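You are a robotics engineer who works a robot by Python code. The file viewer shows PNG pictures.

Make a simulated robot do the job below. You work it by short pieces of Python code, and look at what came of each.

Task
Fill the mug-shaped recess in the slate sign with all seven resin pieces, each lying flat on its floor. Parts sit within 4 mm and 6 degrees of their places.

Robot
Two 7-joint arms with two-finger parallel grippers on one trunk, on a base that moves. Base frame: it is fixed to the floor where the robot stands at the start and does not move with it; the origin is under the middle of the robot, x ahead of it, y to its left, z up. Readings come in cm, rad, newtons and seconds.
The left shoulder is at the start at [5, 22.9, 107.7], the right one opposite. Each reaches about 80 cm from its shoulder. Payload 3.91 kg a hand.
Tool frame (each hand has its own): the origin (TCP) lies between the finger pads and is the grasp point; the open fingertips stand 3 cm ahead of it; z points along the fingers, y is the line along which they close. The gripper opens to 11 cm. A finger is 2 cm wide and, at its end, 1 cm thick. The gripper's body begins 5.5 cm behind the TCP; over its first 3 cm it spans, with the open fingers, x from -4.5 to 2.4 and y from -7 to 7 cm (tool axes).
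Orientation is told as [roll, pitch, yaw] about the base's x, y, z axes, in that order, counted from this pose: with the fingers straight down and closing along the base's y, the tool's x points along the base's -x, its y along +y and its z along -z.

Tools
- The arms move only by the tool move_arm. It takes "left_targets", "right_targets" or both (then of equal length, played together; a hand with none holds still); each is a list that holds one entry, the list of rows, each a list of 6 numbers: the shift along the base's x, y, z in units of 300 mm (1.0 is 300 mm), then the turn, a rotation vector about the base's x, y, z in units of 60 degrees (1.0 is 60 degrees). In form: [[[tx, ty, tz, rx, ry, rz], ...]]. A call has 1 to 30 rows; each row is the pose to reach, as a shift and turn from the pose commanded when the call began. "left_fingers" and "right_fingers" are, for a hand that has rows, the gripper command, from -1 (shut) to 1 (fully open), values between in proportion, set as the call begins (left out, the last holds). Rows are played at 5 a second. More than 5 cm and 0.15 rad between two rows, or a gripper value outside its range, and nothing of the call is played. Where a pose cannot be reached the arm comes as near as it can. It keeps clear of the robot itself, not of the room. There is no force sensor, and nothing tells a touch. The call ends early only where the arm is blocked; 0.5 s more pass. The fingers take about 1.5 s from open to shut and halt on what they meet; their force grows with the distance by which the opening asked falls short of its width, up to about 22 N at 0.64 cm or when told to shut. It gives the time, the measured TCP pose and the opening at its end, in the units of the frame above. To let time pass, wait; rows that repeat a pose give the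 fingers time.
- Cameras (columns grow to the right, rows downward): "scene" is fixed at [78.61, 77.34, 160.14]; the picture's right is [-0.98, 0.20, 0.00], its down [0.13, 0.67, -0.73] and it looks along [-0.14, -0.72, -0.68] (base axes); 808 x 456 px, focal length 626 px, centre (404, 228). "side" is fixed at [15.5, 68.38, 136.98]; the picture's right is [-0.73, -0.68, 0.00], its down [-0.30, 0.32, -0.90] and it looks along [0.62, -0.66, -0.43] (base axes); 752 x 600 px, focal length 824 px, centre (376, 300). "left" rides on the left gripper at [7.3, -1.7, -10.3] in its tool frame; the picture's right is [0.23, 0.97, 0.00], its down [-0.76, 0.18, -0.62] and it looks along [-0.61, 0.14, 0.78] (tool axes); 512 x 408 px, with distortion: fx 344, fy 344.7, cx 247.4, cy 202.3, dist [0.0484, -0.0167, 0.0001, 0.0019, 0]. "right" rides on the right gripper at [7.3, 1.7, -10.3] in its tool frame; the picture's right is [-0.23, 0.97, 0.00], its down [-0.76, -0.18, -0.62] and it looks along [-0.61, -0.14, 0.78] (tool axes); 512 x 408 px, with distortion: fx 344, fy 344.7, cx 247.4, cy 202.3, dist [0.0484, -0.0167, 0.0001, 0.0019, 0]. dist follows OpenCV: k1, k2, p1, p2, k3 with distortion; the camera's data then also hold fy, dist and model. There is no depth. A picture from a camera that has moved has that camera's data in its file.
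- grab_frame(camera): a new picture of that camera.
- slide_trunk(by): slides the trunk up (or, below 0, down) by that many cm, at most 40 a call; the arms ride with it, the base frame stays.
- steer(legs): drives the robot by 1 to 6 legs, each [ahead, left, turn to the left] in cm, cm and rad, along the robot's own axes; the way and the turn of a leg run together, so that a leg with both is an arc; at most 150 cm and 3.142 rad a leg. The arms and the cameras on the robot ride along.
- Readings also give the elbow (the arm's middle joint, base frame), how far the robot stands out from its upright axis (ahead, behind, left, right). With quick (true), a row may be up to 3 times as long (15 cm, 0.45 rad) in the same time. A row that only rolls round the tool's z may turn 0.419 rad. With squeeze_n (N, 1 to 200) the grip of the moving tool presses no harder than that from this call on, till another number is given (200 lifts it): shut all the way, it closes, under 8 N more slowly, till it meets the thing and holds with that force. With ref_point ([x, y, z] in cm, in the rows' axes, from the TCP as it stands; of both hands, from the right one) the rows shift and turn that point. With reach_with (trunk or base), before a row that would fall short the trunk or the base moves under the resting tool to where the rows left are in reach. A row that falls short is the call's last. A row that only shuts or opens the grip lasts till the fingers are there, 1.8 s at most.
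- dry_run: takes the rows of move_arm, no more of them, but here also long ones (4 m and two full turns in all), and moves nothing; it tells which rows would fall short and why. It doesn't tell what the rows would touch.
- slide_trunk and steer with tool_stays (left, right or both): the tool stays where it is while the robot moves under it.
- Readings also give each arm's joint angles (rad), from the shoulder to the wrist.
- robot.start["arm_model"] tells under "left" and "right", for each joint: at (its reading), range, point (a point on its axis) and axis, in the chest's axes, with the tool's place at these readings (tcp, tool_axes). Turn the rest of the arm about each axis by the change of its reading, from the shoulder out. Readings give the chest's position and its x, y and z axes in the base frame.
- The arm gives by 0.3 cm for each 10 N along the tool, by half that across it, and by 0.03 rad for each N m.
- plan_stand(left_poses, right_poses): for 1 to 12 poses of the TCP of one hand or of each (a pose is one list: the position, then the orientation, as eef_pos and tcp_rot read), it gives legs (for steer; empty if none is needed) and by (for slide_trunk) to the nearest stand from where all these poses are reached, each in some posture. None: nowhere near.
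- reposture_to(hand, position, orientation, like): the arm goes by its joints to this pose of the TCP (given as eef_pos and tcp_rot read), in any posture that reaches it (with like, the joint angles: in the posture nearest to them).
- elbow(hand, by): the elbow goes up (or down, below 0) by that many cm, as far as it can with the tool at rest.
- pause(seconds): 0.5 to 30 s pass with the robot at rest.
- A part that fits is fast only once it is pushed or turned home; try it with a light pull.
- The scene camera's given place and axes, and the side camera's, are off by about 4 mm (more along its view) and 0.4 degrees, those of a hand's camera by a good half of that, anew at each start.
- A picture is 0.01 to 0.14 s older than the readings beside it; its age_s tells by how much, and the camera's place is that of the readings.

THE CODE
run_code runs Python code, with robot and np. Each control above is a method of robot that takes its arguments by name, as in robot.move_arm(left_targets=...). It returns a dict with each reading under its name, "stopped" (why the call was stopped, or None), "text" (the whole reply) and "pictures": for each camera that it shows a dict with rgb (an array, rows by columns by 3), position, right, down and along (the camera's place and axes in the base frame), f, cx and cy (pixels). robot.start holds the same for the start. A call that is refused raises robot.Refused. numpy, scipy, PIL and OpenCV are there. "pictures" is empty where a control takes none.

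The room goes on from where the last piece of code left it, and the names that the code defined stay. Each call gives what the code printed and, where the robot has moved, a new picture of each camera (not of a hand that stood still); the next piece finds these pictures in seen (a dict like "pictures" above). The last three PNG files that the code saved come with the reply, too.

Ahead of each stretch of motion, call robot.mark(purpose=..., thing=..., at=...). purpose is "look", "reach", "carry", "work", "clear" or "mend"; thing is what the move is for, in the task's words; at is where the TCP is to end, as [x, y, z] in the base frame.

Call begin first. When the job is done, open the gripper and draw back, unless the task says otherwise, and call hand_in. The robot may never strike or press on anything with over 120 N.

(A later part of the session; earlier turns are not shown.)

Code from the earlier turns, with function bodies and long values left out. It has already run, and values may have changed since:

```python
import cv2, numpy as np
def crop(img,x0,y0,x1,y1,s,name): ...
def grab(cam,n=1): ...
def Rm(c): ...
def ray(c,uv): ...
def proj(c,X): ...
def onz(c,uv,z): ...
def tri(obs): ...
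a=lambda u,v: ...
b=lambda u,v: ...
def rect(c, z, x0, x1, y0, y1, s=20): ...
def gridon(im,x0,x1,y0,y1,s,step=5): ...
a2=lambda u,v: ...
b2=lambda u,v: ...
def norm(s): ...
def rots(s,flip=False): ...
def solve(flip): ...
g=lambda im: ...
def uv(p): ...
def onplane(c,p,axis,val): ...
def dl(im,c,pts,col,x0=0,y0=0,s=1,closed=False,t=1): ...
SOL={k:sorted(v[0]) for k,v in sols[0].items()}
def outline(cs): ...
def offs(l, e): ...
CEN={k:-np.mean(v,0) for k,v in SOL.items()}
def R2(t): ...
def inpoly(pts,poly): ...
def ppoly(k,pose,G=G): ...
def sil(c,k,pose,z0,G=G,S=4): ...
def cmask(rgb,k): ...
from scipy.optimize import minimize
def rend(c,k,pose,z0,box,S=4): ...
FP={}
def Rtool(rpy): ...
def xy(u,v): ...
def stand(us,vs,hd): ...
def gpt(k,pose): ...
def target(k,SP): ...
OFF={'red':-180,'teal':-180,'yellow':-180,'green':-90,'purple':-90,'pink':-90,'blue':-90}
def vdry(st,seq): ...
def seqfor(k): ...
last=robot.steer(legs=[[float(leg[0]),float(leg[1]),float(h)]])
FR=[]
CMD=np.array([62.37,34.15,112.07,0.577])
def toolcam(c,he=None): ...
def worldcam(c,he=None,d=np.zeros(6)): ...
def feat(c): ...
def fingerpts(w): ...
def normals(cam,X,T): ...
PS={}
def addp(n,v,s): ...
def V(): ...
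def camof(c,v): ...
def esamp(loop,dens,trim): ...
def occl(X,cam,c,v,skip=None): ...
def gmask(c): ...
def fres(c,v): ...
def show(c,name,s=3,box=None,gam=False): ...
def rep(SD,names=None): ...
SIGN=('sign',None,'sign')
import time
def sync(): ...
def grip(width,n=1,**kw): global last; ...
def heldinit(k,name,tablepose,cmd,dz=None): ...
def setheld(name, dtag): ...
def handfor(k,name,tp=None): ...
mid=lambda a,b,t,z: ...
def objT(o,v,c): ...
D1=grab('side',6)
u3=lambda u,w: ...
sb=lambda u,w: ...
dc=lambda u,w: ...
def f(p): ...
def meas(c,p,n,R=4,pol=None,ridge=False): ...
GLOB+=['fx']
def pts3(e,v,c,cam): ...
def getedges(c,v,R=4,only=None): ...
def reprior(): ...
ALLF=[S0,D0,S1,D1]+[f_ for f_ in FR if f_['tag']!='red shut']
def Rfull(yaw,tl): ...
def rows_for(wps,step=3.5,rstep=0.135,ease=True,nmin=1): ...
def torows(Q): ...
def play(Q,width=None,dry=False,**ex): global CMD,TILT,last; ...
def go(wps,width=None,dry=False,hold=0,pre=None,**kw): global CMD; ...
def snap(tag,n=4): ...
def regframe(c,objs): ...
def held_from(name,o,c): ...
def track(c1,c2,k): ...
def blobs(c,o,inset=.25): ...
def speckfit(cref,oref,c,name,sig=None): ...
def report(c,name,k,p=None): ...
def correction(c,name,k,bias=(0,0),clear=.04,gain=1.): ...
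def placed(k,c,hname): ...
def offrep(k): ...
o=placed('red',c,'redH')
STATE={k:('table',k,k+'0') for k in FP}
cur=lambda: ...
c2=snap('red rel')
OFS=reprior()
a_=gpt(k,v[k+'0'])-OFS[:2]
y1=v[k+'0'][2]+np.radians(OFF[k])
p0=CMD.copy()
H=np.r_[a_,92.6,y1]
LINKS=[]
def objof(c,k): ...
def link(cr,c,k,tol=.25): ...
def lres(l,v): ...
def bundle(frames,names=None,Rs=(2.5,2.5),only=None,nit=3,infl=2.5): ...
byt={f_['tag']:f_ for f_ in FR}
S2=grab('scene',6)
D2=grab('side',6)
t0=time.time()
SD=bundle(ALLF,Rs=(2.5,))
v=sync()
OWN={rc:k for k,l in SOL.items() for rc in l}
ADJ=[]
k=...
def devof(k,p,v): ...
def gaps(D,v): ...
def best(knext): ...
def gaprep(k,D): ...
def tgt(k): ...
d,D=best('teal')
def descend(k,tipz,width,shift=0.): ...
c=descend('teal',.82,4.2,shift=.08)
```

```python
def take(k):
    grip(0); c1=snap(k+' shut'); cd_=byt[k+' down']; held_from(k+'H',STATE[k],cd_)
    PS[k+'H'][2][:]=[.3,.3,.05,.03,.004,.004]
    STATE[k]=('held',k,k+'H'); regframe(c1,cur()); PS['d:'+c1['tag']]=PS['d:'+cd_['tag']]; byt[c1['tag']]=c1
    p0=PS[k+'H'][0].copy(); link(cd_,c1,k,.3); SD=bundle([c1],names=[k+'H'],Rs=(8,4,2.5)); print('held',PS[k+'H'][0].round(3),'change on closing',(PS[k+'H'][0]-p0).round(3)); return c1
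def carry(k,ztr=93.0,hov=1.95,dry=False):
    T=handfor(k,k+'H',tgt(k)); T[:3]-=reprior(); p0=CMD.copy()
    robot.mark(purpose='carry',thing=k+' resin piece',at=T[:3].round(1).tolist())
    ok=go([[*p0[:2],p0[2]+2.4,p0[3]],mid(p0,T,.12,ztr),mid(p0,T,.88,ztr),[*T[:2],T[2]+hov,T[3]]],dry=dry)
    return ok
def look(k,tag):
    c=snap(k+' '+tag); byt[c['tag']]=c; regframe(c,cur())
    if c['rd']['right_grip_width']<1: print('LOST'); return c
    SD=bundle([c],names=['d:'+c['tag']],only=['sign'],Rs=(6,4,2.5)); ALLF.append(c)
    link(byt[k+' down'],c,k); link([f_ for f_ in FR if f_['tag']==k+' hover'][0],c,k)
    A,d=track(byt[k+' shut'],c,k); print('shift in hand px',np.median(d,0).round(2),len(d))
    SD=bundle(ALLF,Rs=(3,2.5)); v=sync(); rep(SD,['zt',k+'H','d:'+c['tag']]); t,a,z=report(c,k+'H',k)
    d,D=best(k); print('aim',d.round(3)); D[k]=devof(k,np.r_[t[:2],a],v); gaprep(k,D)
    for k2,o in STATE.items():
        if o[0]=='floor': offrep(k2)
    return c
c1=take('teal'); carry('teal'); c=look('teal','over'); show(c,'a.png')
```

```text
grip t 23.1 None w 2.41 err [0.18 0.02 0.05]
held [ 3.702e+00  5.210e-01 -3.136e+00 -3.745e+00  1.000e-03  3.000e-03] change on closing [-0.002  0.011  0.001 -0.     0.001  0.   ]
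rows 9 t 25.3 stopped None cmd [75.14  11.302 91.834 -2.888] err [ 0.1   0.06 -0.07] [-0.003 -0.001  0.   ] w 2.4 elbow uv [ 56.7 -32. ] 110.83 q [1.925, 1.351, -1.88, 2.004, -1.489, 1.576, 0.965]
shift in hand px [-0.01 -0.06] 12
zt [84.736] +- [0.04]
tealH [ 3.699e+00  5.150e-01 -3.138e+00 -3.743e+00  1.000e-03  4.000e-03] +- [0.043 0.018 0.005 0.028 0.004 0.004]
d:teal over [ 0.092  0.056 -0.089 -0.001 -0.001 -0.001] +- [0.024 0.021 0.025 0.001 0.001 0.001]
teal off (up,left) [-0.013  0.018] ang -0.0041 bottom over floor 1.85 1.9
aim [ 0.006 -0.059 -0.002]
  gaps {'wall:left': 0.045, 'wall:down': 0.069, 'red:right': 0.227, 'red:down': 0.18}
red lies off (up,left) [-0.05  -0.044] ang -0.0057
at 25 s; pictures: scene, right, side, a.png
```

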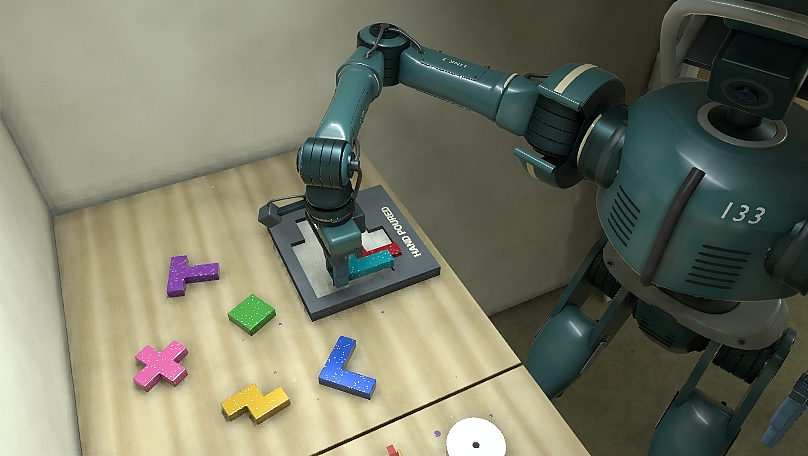

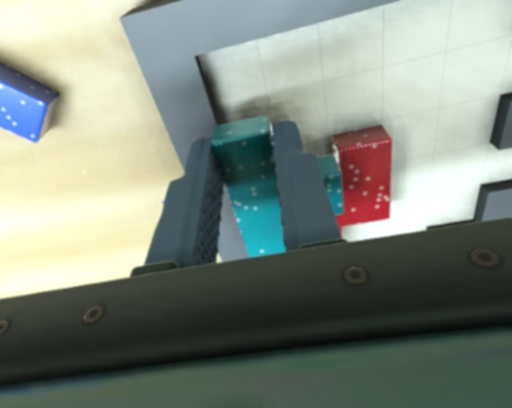

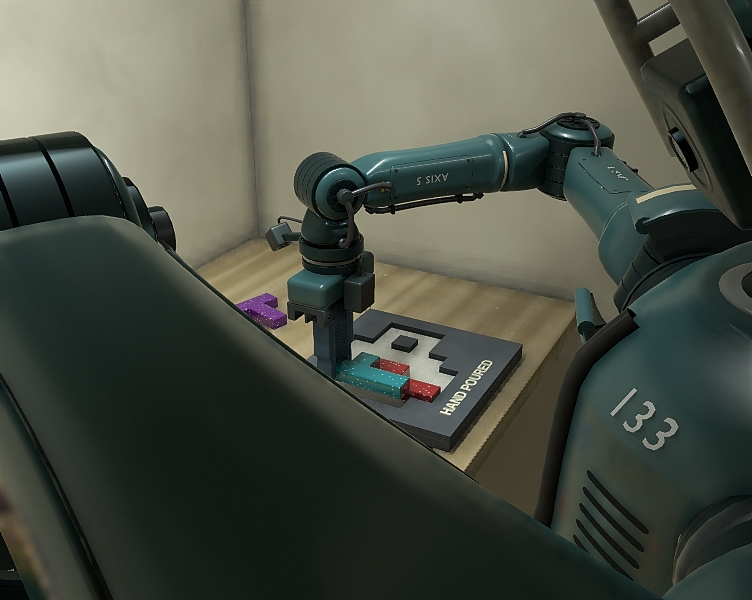

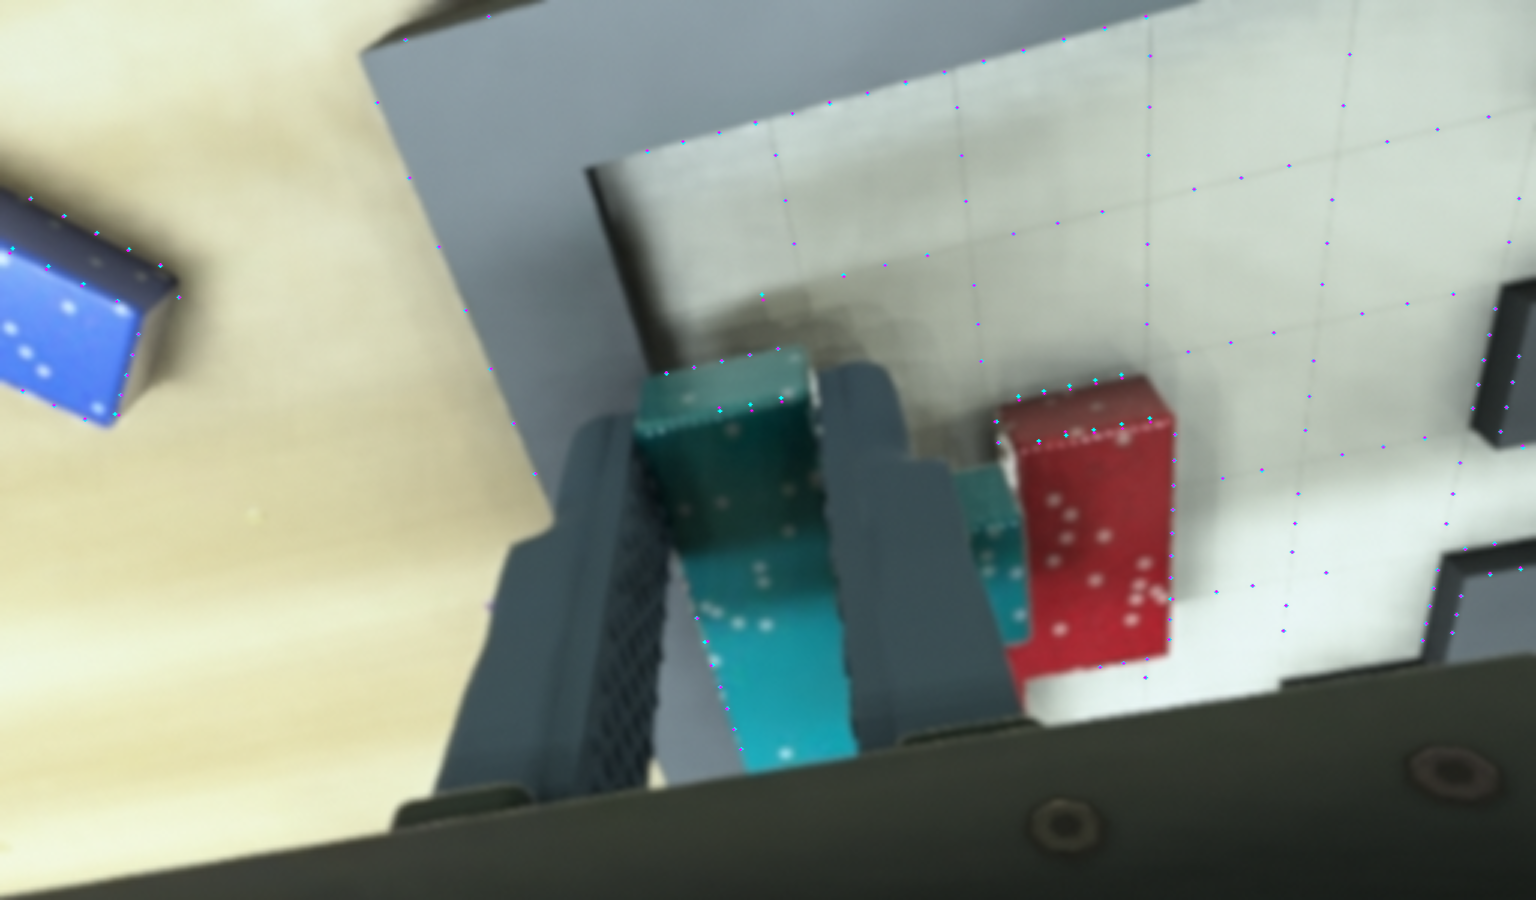

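```python
def lower(k,c,bias=(0,0),rim=True,clear=.03,tipgap=.07,stop=None):
    v=V(); t,a,z=report(c,k+'H',k); tp=tgt(k); tp[:2]+=R2(tp[2])@np.array(bias)
    da=tp[2]-a; dd=v['d:'+c['tag']]; tcp=c['cmd'][:2]+dd[:2]; tn=tcp+R2(da)@(t[:2]-tcp)
    dz=-z.min()+clear
    if rim: dz=max(dz,v['zt']+v['hs']+tipgap-(c['cmd'][2]+dd[2]-3))
    if stop is not None: dz=-z.min()+stop
    T=np.r_[c['cmd'][:2]+(tp[:2]-tn),c['cmd'][2]+dz,c['cmd'][3]+da]; print('move',(T-CMD).round(3))
    z0=CMD[2]; n=max(1,int(np.ceil((z0-T[2]-.15)/.55)))
    Q=[[*T[:2],z0-min(.15,z0-T[2]),T[3],0,0]]+[[*T[:2],zz,T[3],0,0] for zz in np.linspace(z0-.15,T[2],n+1)[1:] if z0-T[2]>.15]
    return play(Q)
lower('teal',c,bias=(.02,0),tipgap=.03); c=look('teal','in'); show(c,'a.png')
```

```text
teal off (up,left) [-0.013  0.018] ang -0.0041 bottom over floor 1.85 1.9
move [ 0.054 -0.057 -1.792  0.002]
rows 4 t 26.4 stopped None cmd [75.194 11.245 90.042 -2.886] err [0.16 0.03 0.24] [-0.001 -0.001  0.   ] w 2.4 elbow uv [ 56.3 -31.9] 110.17 q [1.888, 1.356, -1.892, 2.005, -1.517, 1.532, 0.96]
shift in hand px [-0.02 -0.08] 12
zt [84.737] +- [0.038]
tealH [ 3.707e+00  5.160e-01 -3.138e+00 -3.743e+00  1.000e-03  4.000e-03] +- [0.041 0.017 0.005 0.027 0.004 0.003]
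d:teal in [ 0.126  0.004  0.087  0.    -0.001 -0.001] +- [0.022 0.019 0.023 0.001 0.001 0.001]
teal off (up,left) [ 0.04  -0.119] ang -0.0018 bottom over floor 0.22 0.28
aim [ 0.006 -0.059 -0.002]
  gaps {'wall:left': 0.194, 'wall:down': 0.122, 'red:right': 0.076, 'red:down': 0.235}
red lies off (up,left) [-0.052 -0.045] ang -0.0058
at 26 s; pictures: scene, right, side, a.png
```

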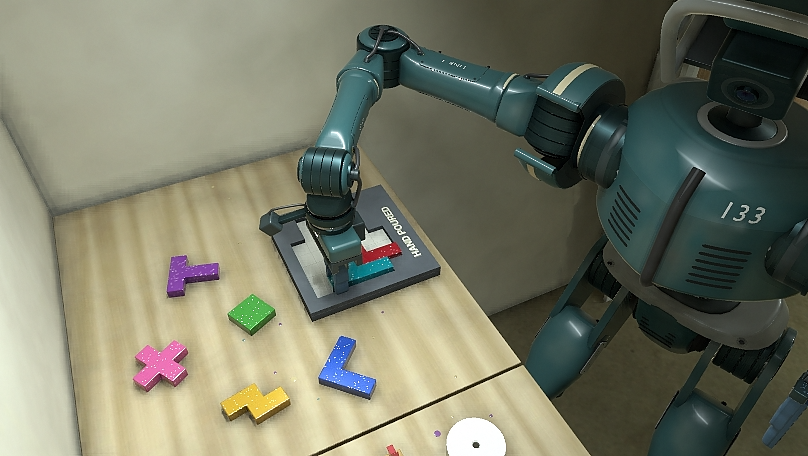

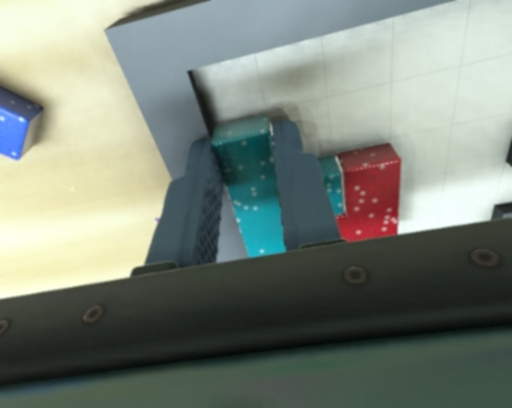

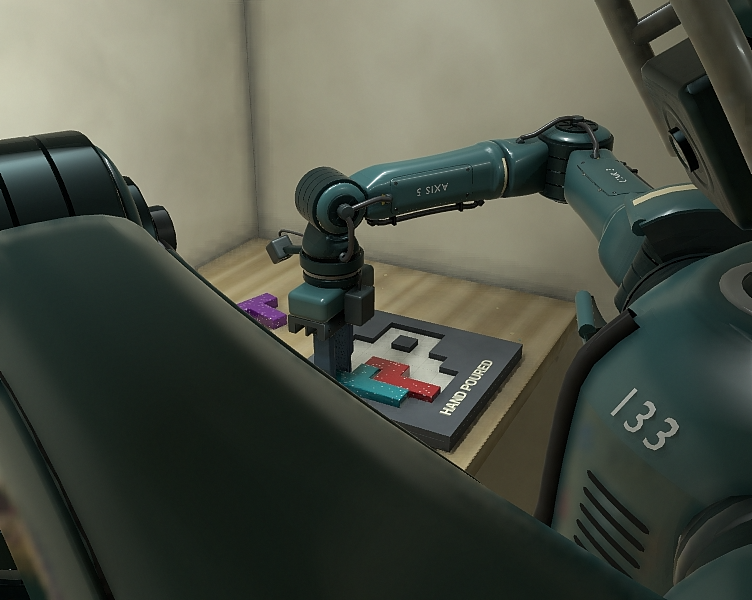

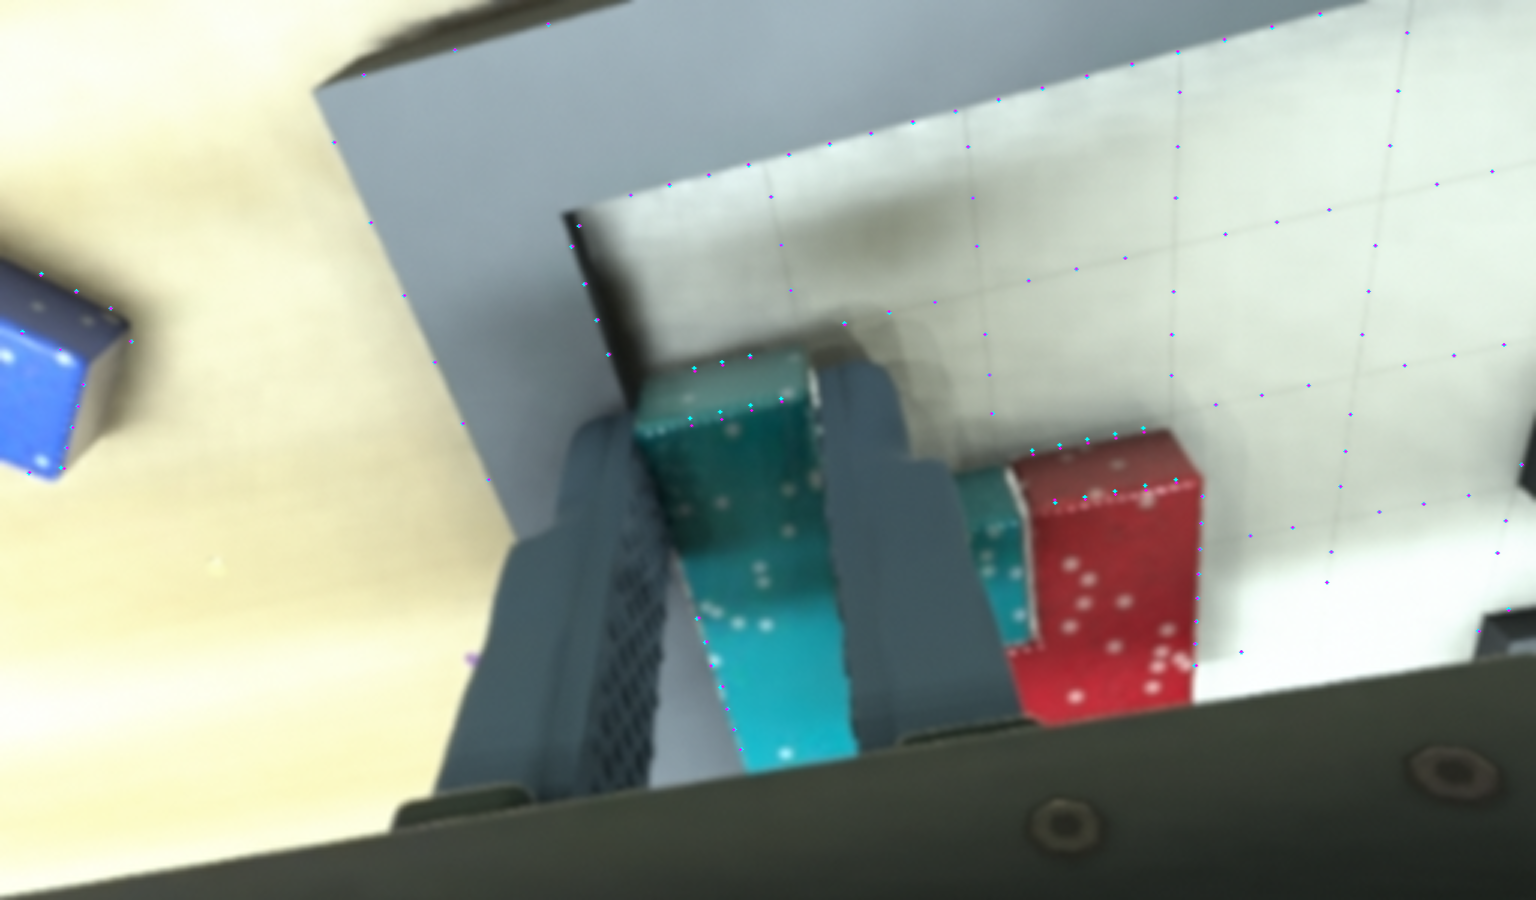

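```python
print(last['chest position'],[ (f_['tag'],f_['rd']['chest position']) for f_ in FR[-6:]])
dxy=R2(v['sign'][2])@[-.04,.085]
play([[*(CMD[:2]+dxy),CMD[2]-.12,CMD[3],0,0]]); c=look('teal','in2')
```

```text
[23.04, 20.78, 108.22] [('red rel', [23.12, 20.83, 108.0]), ('teal hover', [22.95, 20.94, 107.74]), ('teal down', [22.98, 20.83, 108.11]), ('teal shut', [22.98, 20.83, 108.11]), ('teal over', [23.07, 20.79, 108.21]), ('teal in', [23.04, 20.78, 108.22])]
rows 1 t 26.7 stopped None cmd [75.133 11.317 89.922 -2.886] err [ 0.22 -0.04  0.36] [-0.    -0.003 -0.002] w 2.4 elbow uv [ 56.3 -31.9] 110.17 q [1.888, 1.358, -1.892, 2.005, -1.518, 1.532, 0.96]
shift in hand px [-0.03 -0.09] 12
zt [84.741] +- [0.037]
tealH [ 3.712e+00  5.170e-01 -3.138e+00 -3.743e+00  2.000e-03  4.000e-03] +- [0.039 0.016 0.004 0.027 0.003 0.003]
d:teal in2 [ 0.176 -0.062  0.199  0.    -0.002 -0.002] +- [0.02  0.019 0.023 0.001 0.001 0.001]
teal off (up,left) [ 0.027 -0.116] ang -0.0025 bottom over floor 0.2 0.27
aim [ 0.005 -0.059 -0.002]
  gaps {'wall:left': 0.186, 'wall:down': 0.108, 'red:right': 0.082, 'red:down': 0.223}
red lies off (up,left) [-0.055 -0.045] ang -0.0059
at 27 s; pictures: scene, side
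```

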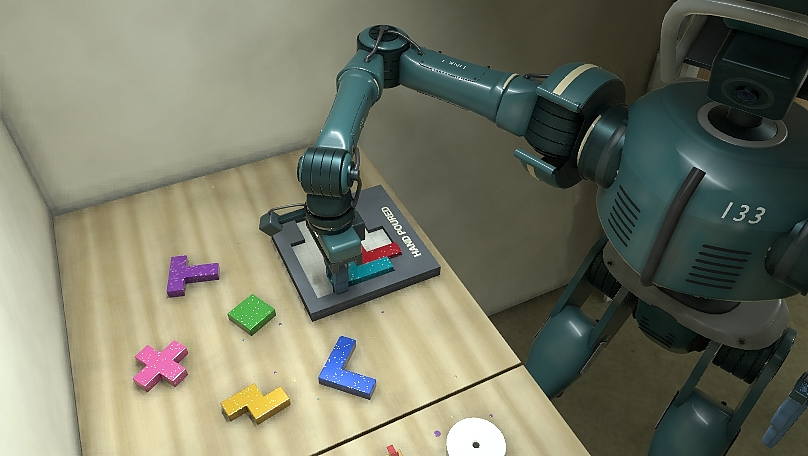

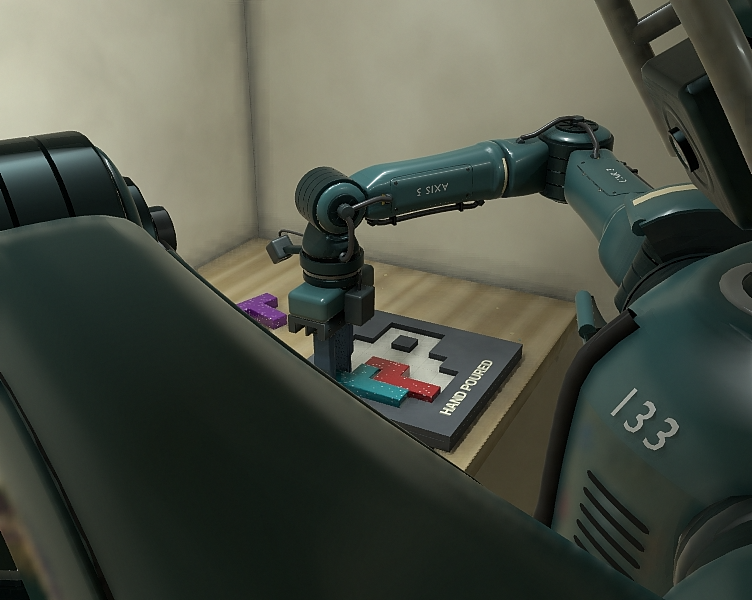

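```python
for f_ in FR[1:]:
    if not f_['tag'].endswith('shut'): print(f_['tag'].ljust(11),f_['d1'][:3].round(2),f_['d2'][:3].round(2),PS['d:'+f_['tag']][0][:3].round(2))
f_=byt['teal in2']; f_['contact']=True; byt['teal in']['contact']=True
def reprior():
    hs=[f_ for f_ in FR if 'd1' in f_ and f_['tag']!='start' and not f_['tag'].endswith('shut')]
    fr=[f_ for f_ in hs if not f_.get('contact')]
    off=np.sum([(f_['d1']+f_['d2'])[:3]/2 for f_ in fr],0)/(len(fr)+.5)
    for f_ in hs:
        m=(f_['d1']+f_['d2'])/2; PS['d:'+f_['tag']][1][:3]=off+(1 if f_.get('contact') else .5)*(m[:3]-off)
        if f_.get('contact'): PS['d:'+f_['tag']][2][:3]=.12
    return off
byt['red in']['contact']=True
[f_ for f_ in FR if f_['tag']=='red rel'][0]['contact']=True
print(reprior())
play([[*CMD[:2],90.22,CMD[3],0,0]]*2); c=look('teal','in3')
```

```text
standA      [0.   0.   0.01] [ 0.14 -0.1  -0.05] [ 0.08 -0.01 -0.01]
red hover   [0.01 0.03 0.13] [ 0.11 -0.05  0.02] [0.09 0.02 0.04]
red down    [0.26 0.09 0.02] [ 0.11  0.11 -0.17] [ 0.14  0.05 -0.01]
red over    [ 0.1  -0.07 -0.03] [ 0.09 -0.04 -0.15] [ 0.11 -0.02 -0.07]
red down2   [ 0.15  0.09 -0.  ] [ 0.13 -0.02 -0.04] [ 0.18 -0.01  0.02]
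red over2   [ 0.26 -0.02 -0.11] [0.22 0.01 0.05] [ 0.16 -0.   -0.04]
red in      [ 0.08 -0.11  0.16] [ 0.22 -0.04 -0.03] [ 0.15 -0.04  0.03]
red rel     [ 0.08 -0.11  0.16] [ 0.23 -0.05 -0.03] [ 0.14 -0.04  0.02]
teal hover  [0.05 0.   0.  ] [ 0.02  0.13 -0.05] [ 0.08 -0.    0.06]
teal down   [0.18 0.02 0.05] [ 0.17  0.05 -0.05] [ 0.16  0.02 -0.04]
teal over   [ 0.1   0.06 -0.07] [ 0.12  0.   -0.21] [ 0.09  0.07 -0.08]
teal in     [0.16 0.03 0.24] [0.09 0.06 0.04] [0.12 0.01 0.09]
teal in2    [ 0.22 -0.04  0.36] [ 0.14 -0.01  0.16] [ 0.18 -0.06  0.2 ]
[ 0.11688042  0.01545838 -0.03438556]
rows 2 t 27.3 stopped None cmd [75.133 11.317 90.22  -2.886] err [ 0.14 -0.13  0.11] [-0.003 -0.002  0.   ] w 2.4 elbow uv [ 56.3 -31.9] 110.17 q [1.888, 1.358, -1.89, 2.009, -1.517, 1.538, 0.963]
shift in hand px [-0.02 -0.06] 12
zt [84.728] +- [0.036]
tealH [ 3.724e+00  5.190e-01 -3.138e+00 -3.741e+00  2.000e-03  5.000e-03] +- [0.038 0.015 0.004 0.027 0.003 0.003]
d:teal in3 [ 0.081 -0.049 -0.028 -0.001 -0.001 -0.001] +- [0.023 0.02  0.024 0.001 0.001 0.001]
teal off (up,left) [-0.078 -0.084] ang -0.0021 bottom over floor 0.29 0.36
aim [ 0.005 -0.06  -0.002]
  gaps {'wall:left': 0.156, 'wall:down': 0.005, 'red:right': 0.116, 'red:down': 0.121}
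red lies off (up,left) [-0.056 -0.047] ang -0.0059
at 27 s; pictures: scene, side
```

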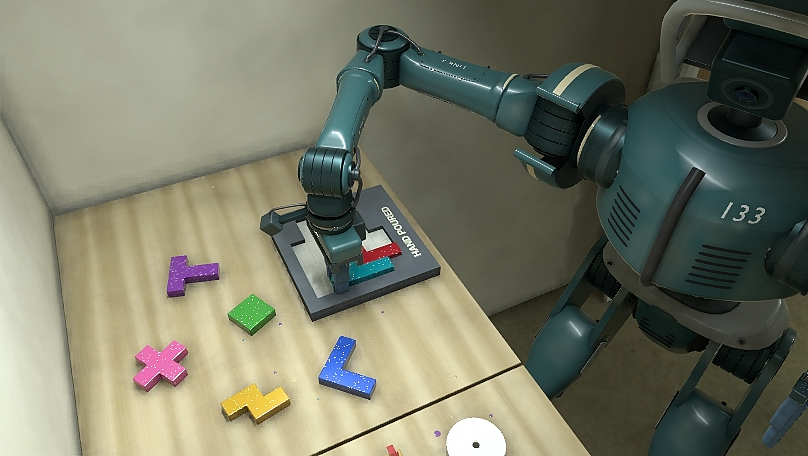

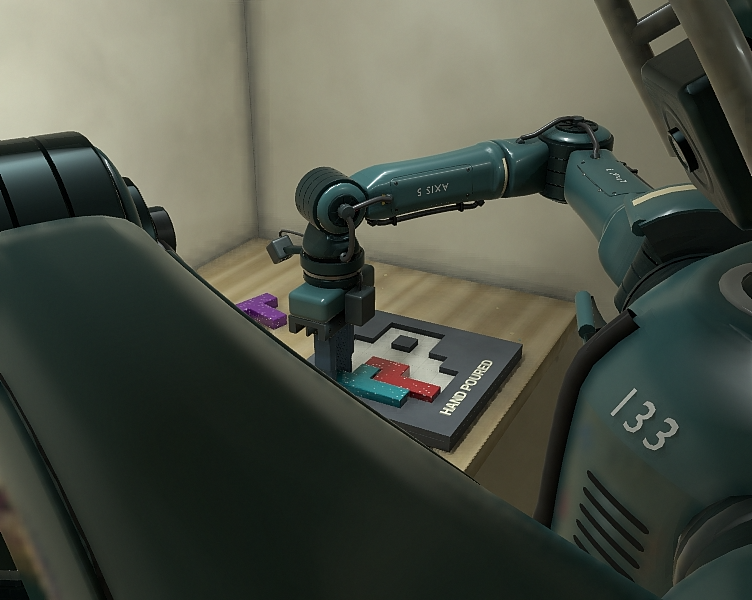

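```python
def release(k,c,width):
    robot.mark(purpose='clear',thing=k+' resin piece',at=[*CMD[:2].round(1),93.5])
    grip(width); STATE[k]=placed(k,c,k+'H')
    c2=snap(k+' rel'); byt[c2['tag']]=c2; c2['contact']=c.get('contact',False); regframe(c2,cur()); c2['nof']=True; PS['d:'+c2['tag']][0][:]=PS['d:'+c['tag']][0]
    A,d=track(c,c2,k); print('shift px',np.median(d,0).round(2))
    bundle([c2],names=['d:'+c2['tag']],only=['sign'],Rs=(4,2.5)); link(c,c2,k,.35); link(byt[k+' down'],c2,k,.35)
    bundle([c2],names=[k+'1'],Rs=(5,3)); link(c,c2,k,.15); link(byt[k+' down'],c2,k,.2); ALLF.append(c2)
    SD=bundle(ALLF,Rs=(2.5,)); sync()
    for k2,o in STATE.items():
        if o[0]=='floor': offrep(k2)
    report(c,k+'H',k); print([(l['cr']['tag'],len(l['q1']),np.median(np.abs(l['res'])).round(2)) for l in LINKS if l['c'] is c2]); return c2
c2=release('teal',c,3.7); show(c2,'a.png')
```

```text
grip t 27.9 None w 3.73 err [ 0.14 -0.12  0.13]
shift px [ 0.01 -4.71]
red lies off (up,left) [-0.056 -0.047] ang -0.0059
teal lies off (up,left) [-0.074 -0.076] ang -0.0018
teal off (up,left) [-0.083 -0.082] ang -0.0023 bottom over floor 0.29 0.35
[('teal in3', 9, np.float64(0.17)), ('teal down', 12, np.float64(0.24))]
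at 28 s; pictures: scene, right, side, a.png
```

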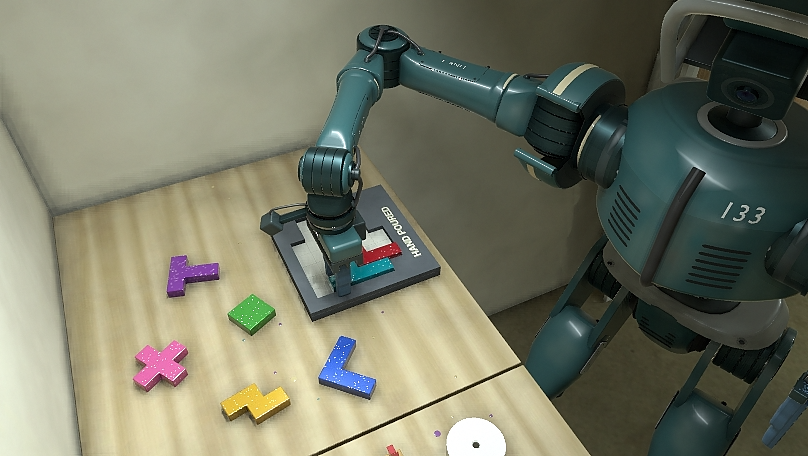

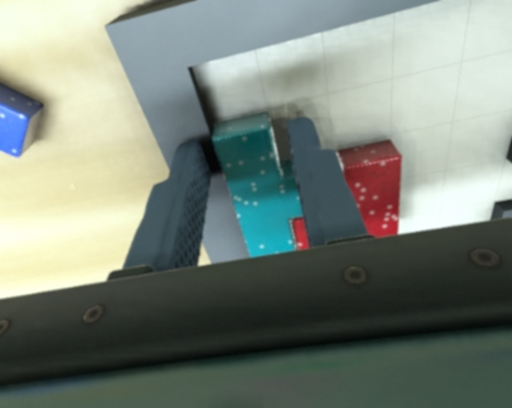

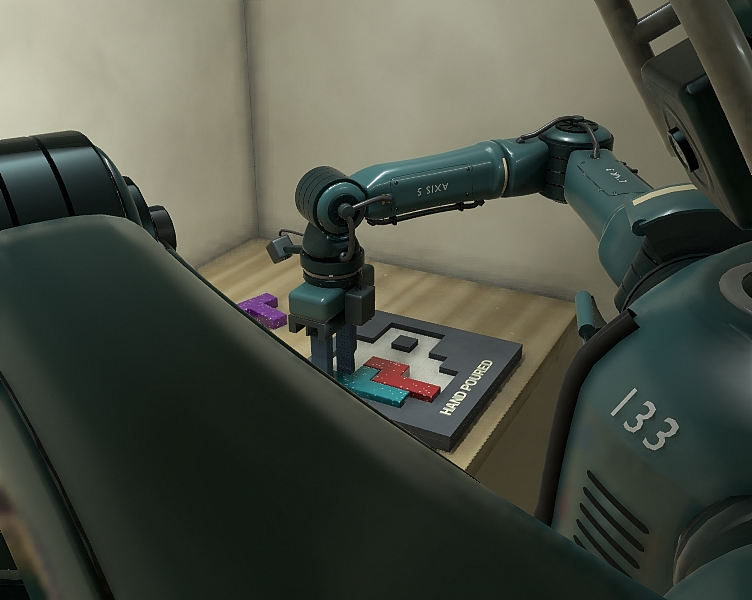

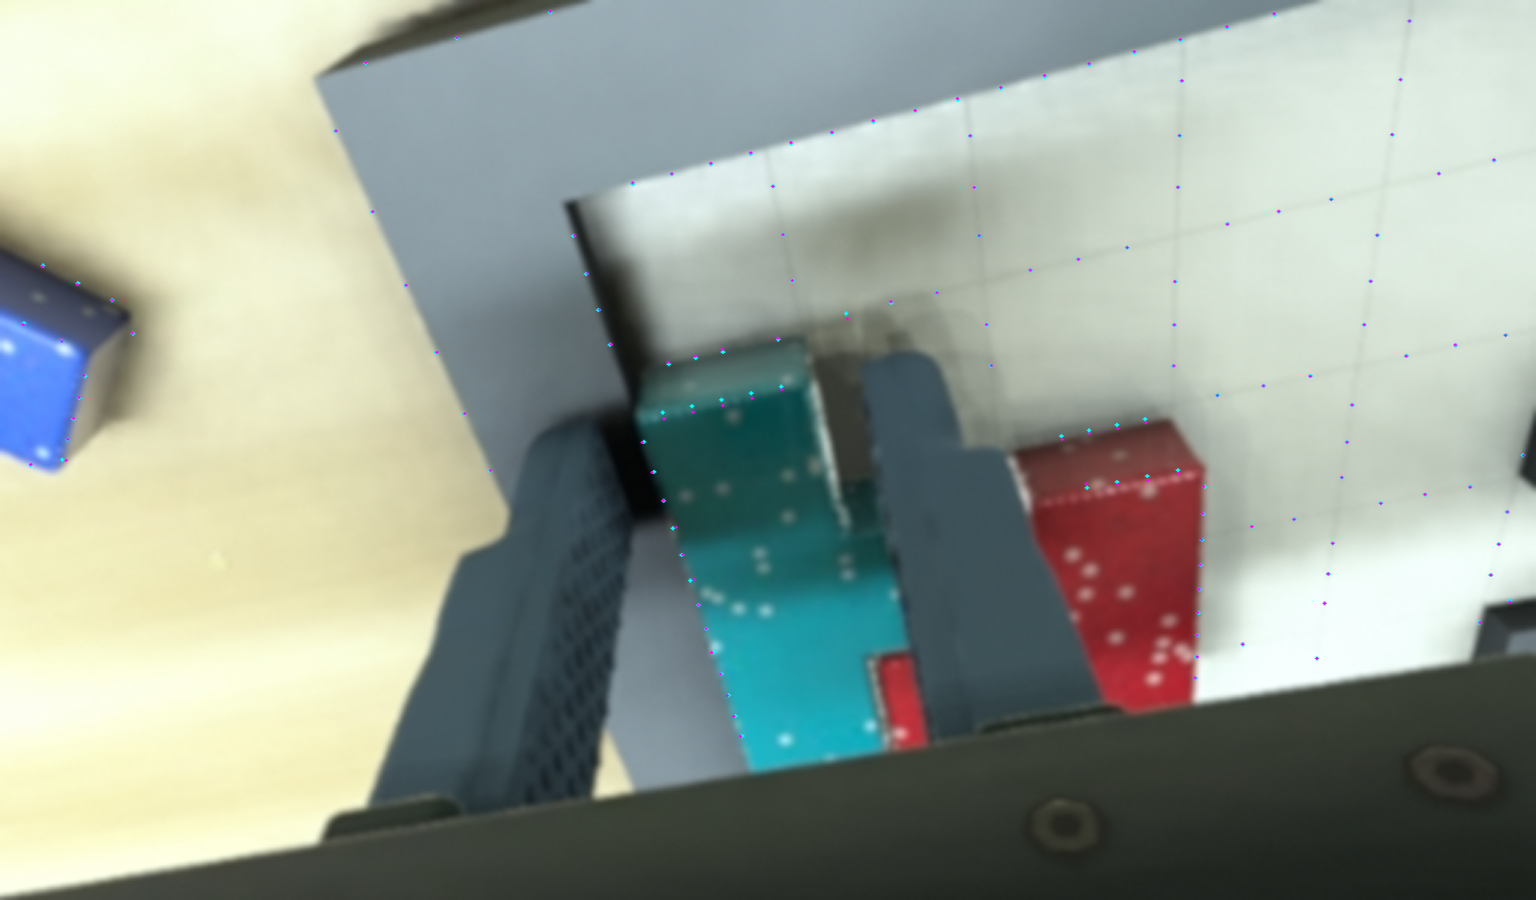

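```python
TIP=3.2
def approach(k,width,zh=92.8,ztr=94.5,dry=False):
    v=sync(); OFS=reprior(); a_=gpt(k,v[k+'0'])-OFS[:2]; y1=v[k+'0'][2]+np.radians(OFF[k]); p0=CMD.copy(); H=np.r_[a_,zh,y1]
    robot.mark(purpose='reach',thing=k+' resin piece',at=[*a_.round(1),88.7])
    if not go([[*p0[:2],p0[2]+2.2,p0[3]],mid(p0,H,.15,ztr),mid(p0,H,.85,ztr),H],width=width,dry=dry): return None
    c=snap(k+' hover'); byt[c['tag']]=c; regframe(c,cur()); ALLF.append(c); SD=bundle([c],names=[k+'0'],only=[k+'0'],Rs=(7,4))
    SD=bundle(ALLF,Rs=(3,2.5)); rep(SD,['he','zt','fx',k+'0','d:'+c['tag']]); return c
def fixedsnap(tag,cam='scene',block=(),ks=None):
    S=grab(cam,6); S['tag']=cam+tag; S['block']=list(block); regframe(S,[o for o in cur() if o[0] in('sign','floor')]); return S
c=approach('yellow',7.2); show(c,'a.png')
```

```text
rows 12 t 30.7 stopped None cmd [90.171 28.631 92.8   -4.262] err [0.03 0.07 0.03] [-0.003  0.005  0.002] w 7.21 elbow uv [ 69.8 -12.1] 113.31 q [1.796, 0.569, -1.916, 0.939, -1.285, 1.51, 2.026]
he [ 0.094  0.049  0.063 -0.004  0.001 -0.002] +- [0.031 0.019 0.035 0.001 0.001 0.001]
zt [84.73] +- [0.035]
fx [0.081] +- [0.035]
yellow0 [88.574 29.233 -1.109] +- [0.04  0.039 0.008]
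d:yellow hover [ 0.031  0.031 -0.023 -0.001  0.004  0.   ] +- [0.038 0.041 0.043 0.001 0.001 0.001]
at 31 s; pictures: scene, right, side, a.png
```

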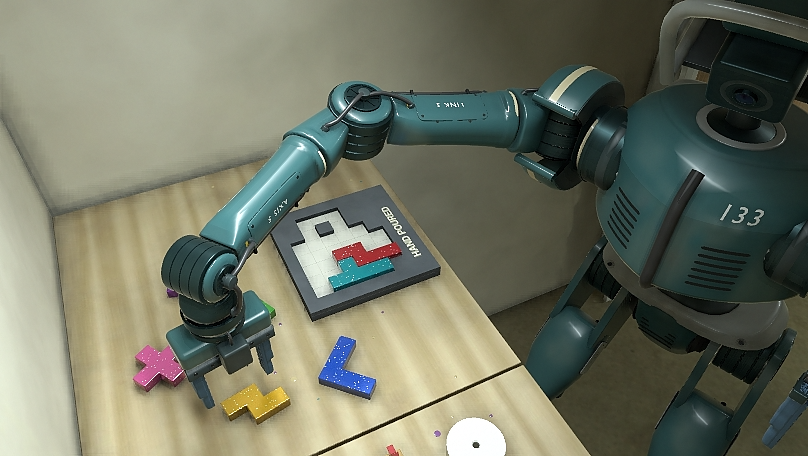

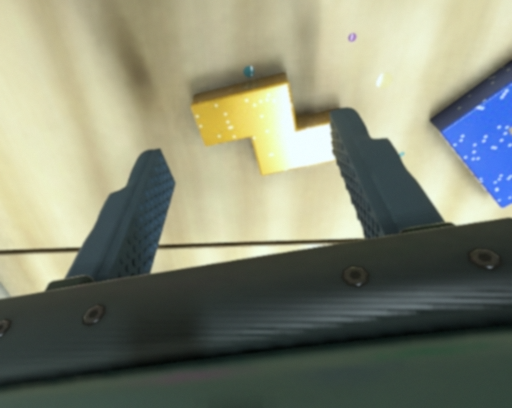

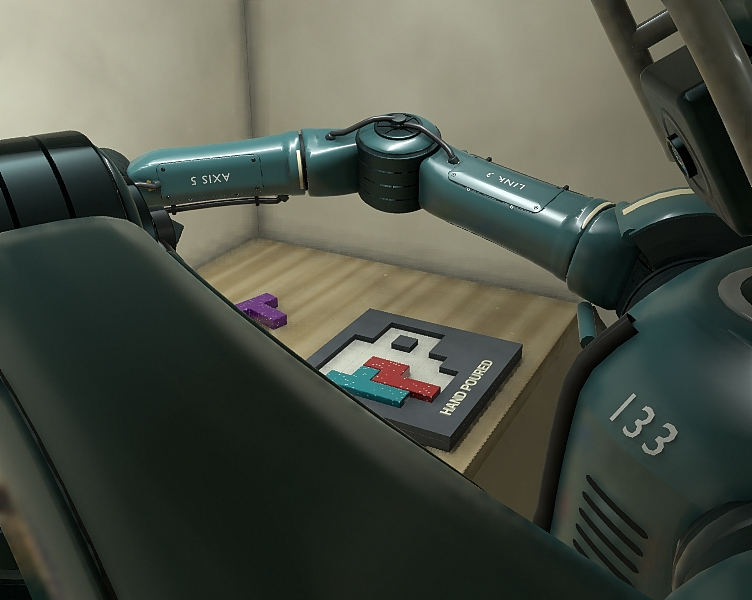

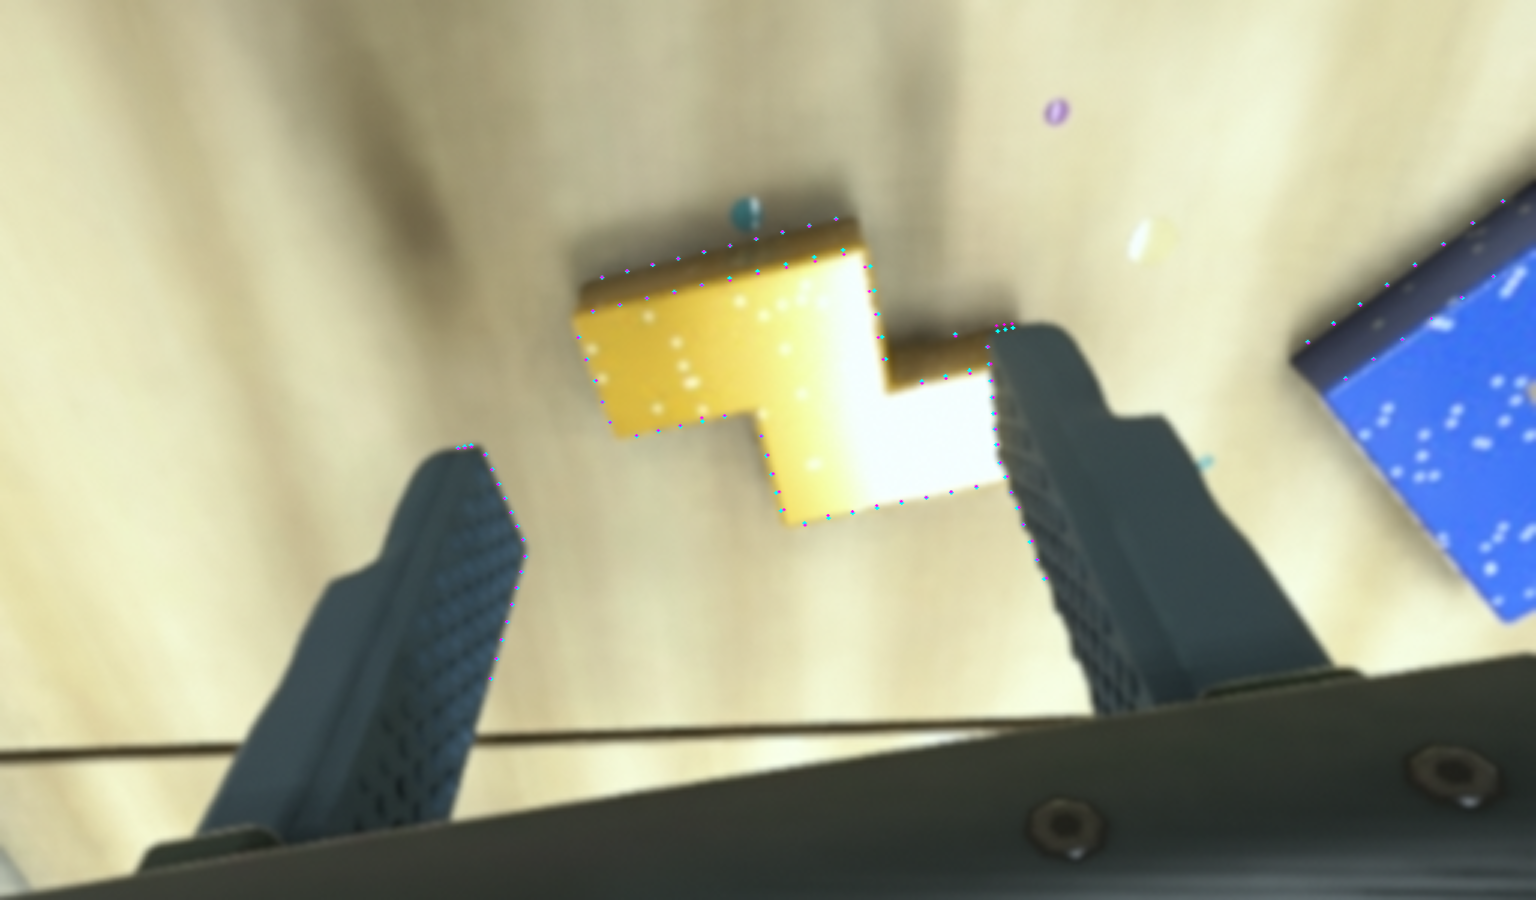

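```python
S3=fixedsnap('3',block=[[(150,330),(160,240),(280,130),(330,80),(808,0),(808,456),(520,456),(450,180),(385,165),(330,170),(272,240),(262,300),(280,380),(200,420)]]); ALLF.append(S3)
c=descend('yellow',1.0,None,shift=.05); show(c,'a.png'); offrep('red');offrep('teal')
```

```text
rows 4 t 31.8 stopped None cmd [90.271 28.647 88.7   -4.25 ] err [ 0.07 -0.04  0.03] [-0.001 -0.    -0.   ] w 7.21 elbow uv [ 69.6 -12.2] 111.28 q [1.726, 0.571, -1.923, 0.942, -1.306, 1.436, 2.018]
zt [84.732] +- [0.035]
yellow0 [88.591 29.239 -1.112] +- [0.032 0.033 0.006]
d:yellow down [ 0.125 -0.016  0.006 -0.     0.    -0.001] +- [0.03  0.033 0.031 0.001 0.001 0.001]
grasp point in hand [0.05 0.05] tips over table 0.974 ang -0.0029
red lies off (up,left) [-0.056 -0.047] ang -0.0059
teal lies off (up,left) [-0.075 -0.07 ] ang -0.0025
at 32 s; pictures: scene, right, side, a.png
```

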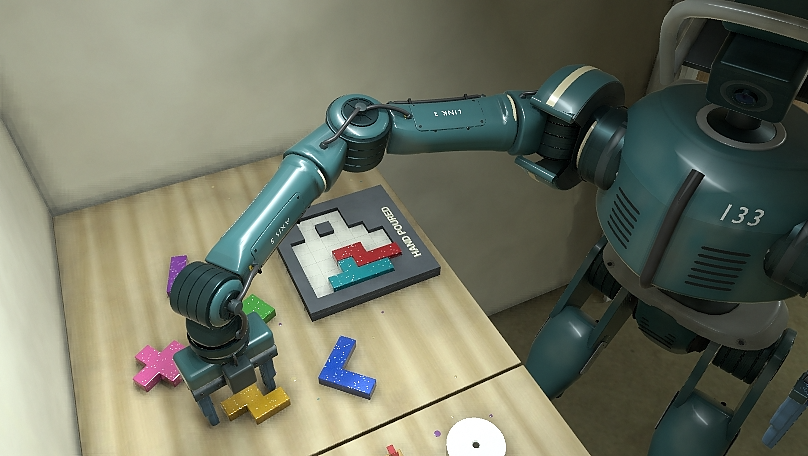

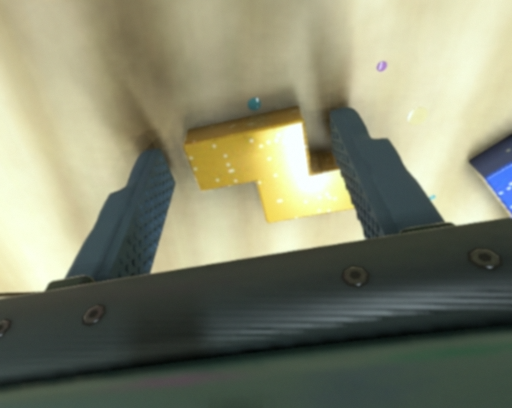

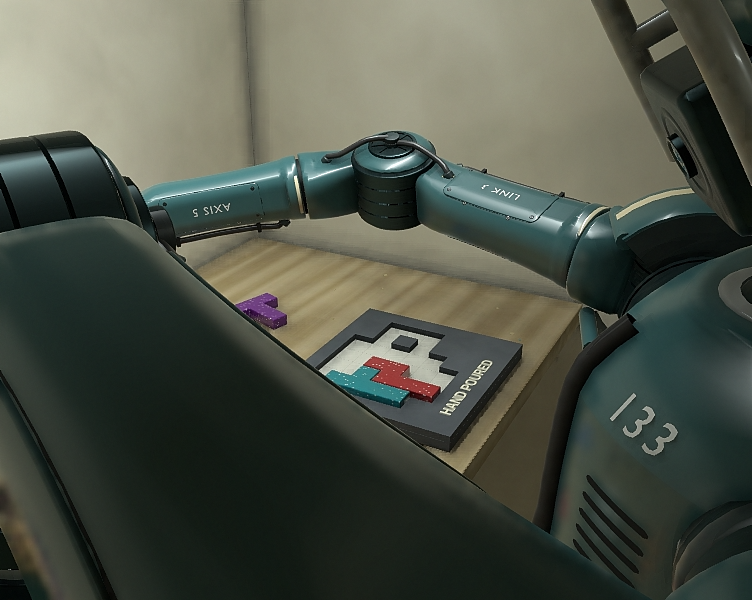

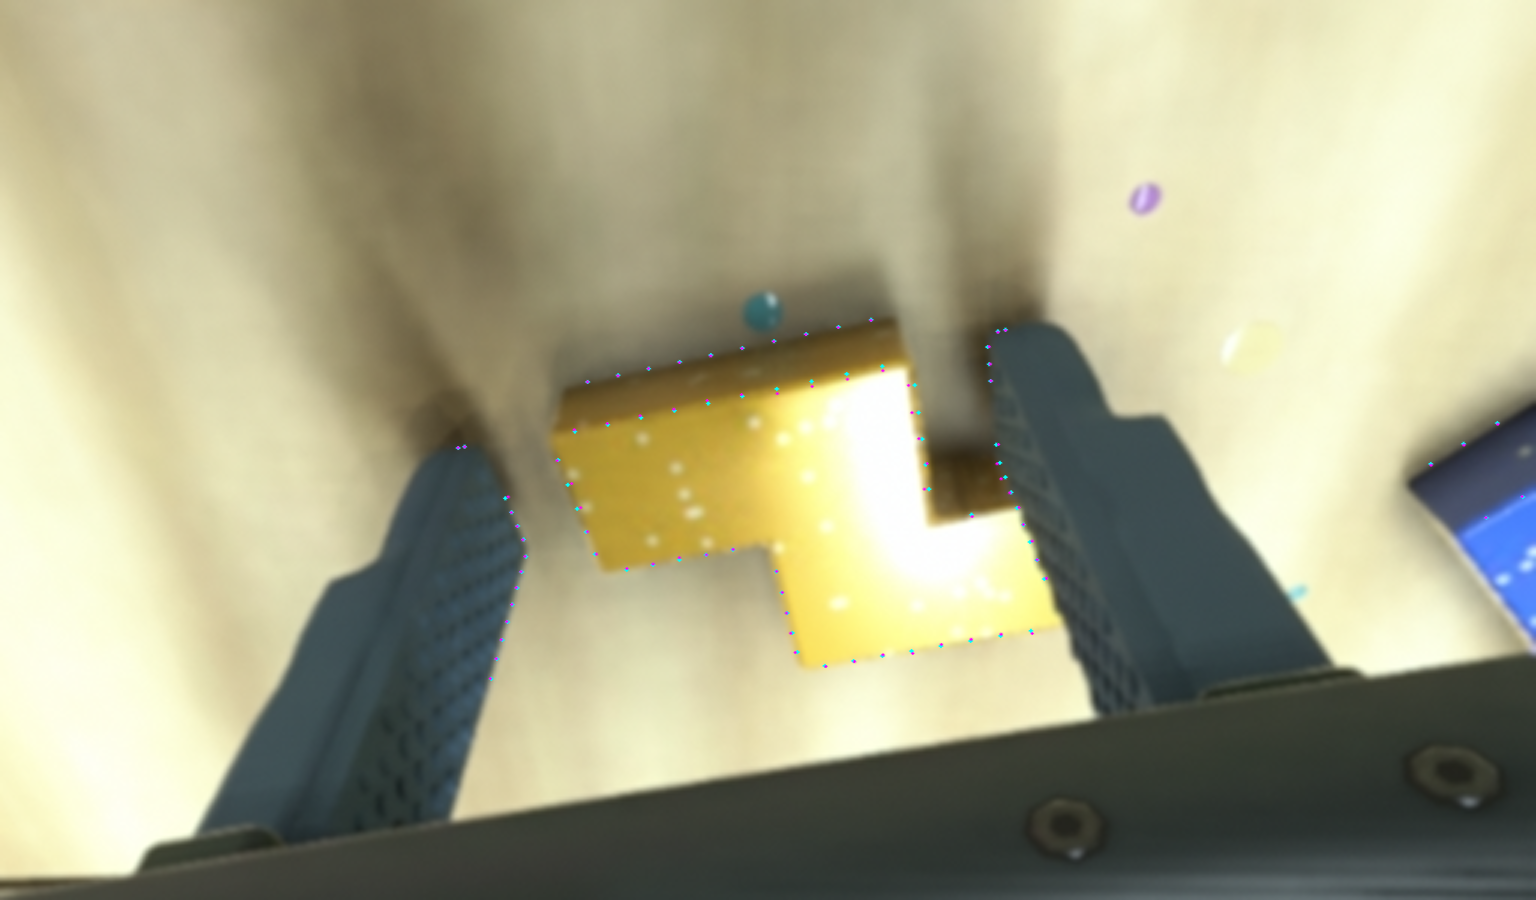

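```python
c1=take('yellow')
if 4.9<last['right_grip_width']<5.2:
    carry('yellow',ztr=93.2); c=look('yellow','over'); show(c,'a.png')
```

```text
grip t 33.0 None w 5.0 err [ 0.07 -0.05  0.03]
held [ 1.363e+00  1.292e+00  3.145e+00 -3.971e+00  1.000e-03  1.000e-03] change on closing [ 0.013 -0.052  0.006  0.004  0.001  0.001]
rows 12 t 35.9 stopped None cmd [77.924 10.718 92.069 -2.884] err [ 0.21 -0.1   0.08] [-0.001  0.001 -0.001] w 5.0 elbow uv [ 57.3 -31.5] 110.91 q [2.019, 1.321, -1.974, 1.89, -1.459, 1.571, 0.867]
shift in hand px [ 0.01 -0.08] 6
zt [84.73] +- [0.028]
yellowH [ 1.371e+00  1.279e+00  3.139e+00 -3.972e+00  0.000e+00  2.000e-03] +- [0.029 0.017 0.005 0.025 0.003 0.003]
d:yellow over [ 0.155 -0.06   0.003 -0.001 -0.    -0.001] +- [0.021 0.02  0.022 0.001 0.001 0.001]
yellow off (up,left) [-0.063 -0.109] ang -0.0049 bottom over floor 1.97 1.98
aim [-0.072 -0.037  0.002]
  gaps {'wall:up': 0.131, 'wall:left': 0.196, 'teal:down': 0.181, 'teal:left': 0.184, 'red:down': 0.149}
red lies off (up,left) [-0.054 -0.048] ang -0.0058
teal lies off (up,left) [-0.078 -0.069] ang -0.0028
at 36 s; pictures: scene, right, side, a.png
```

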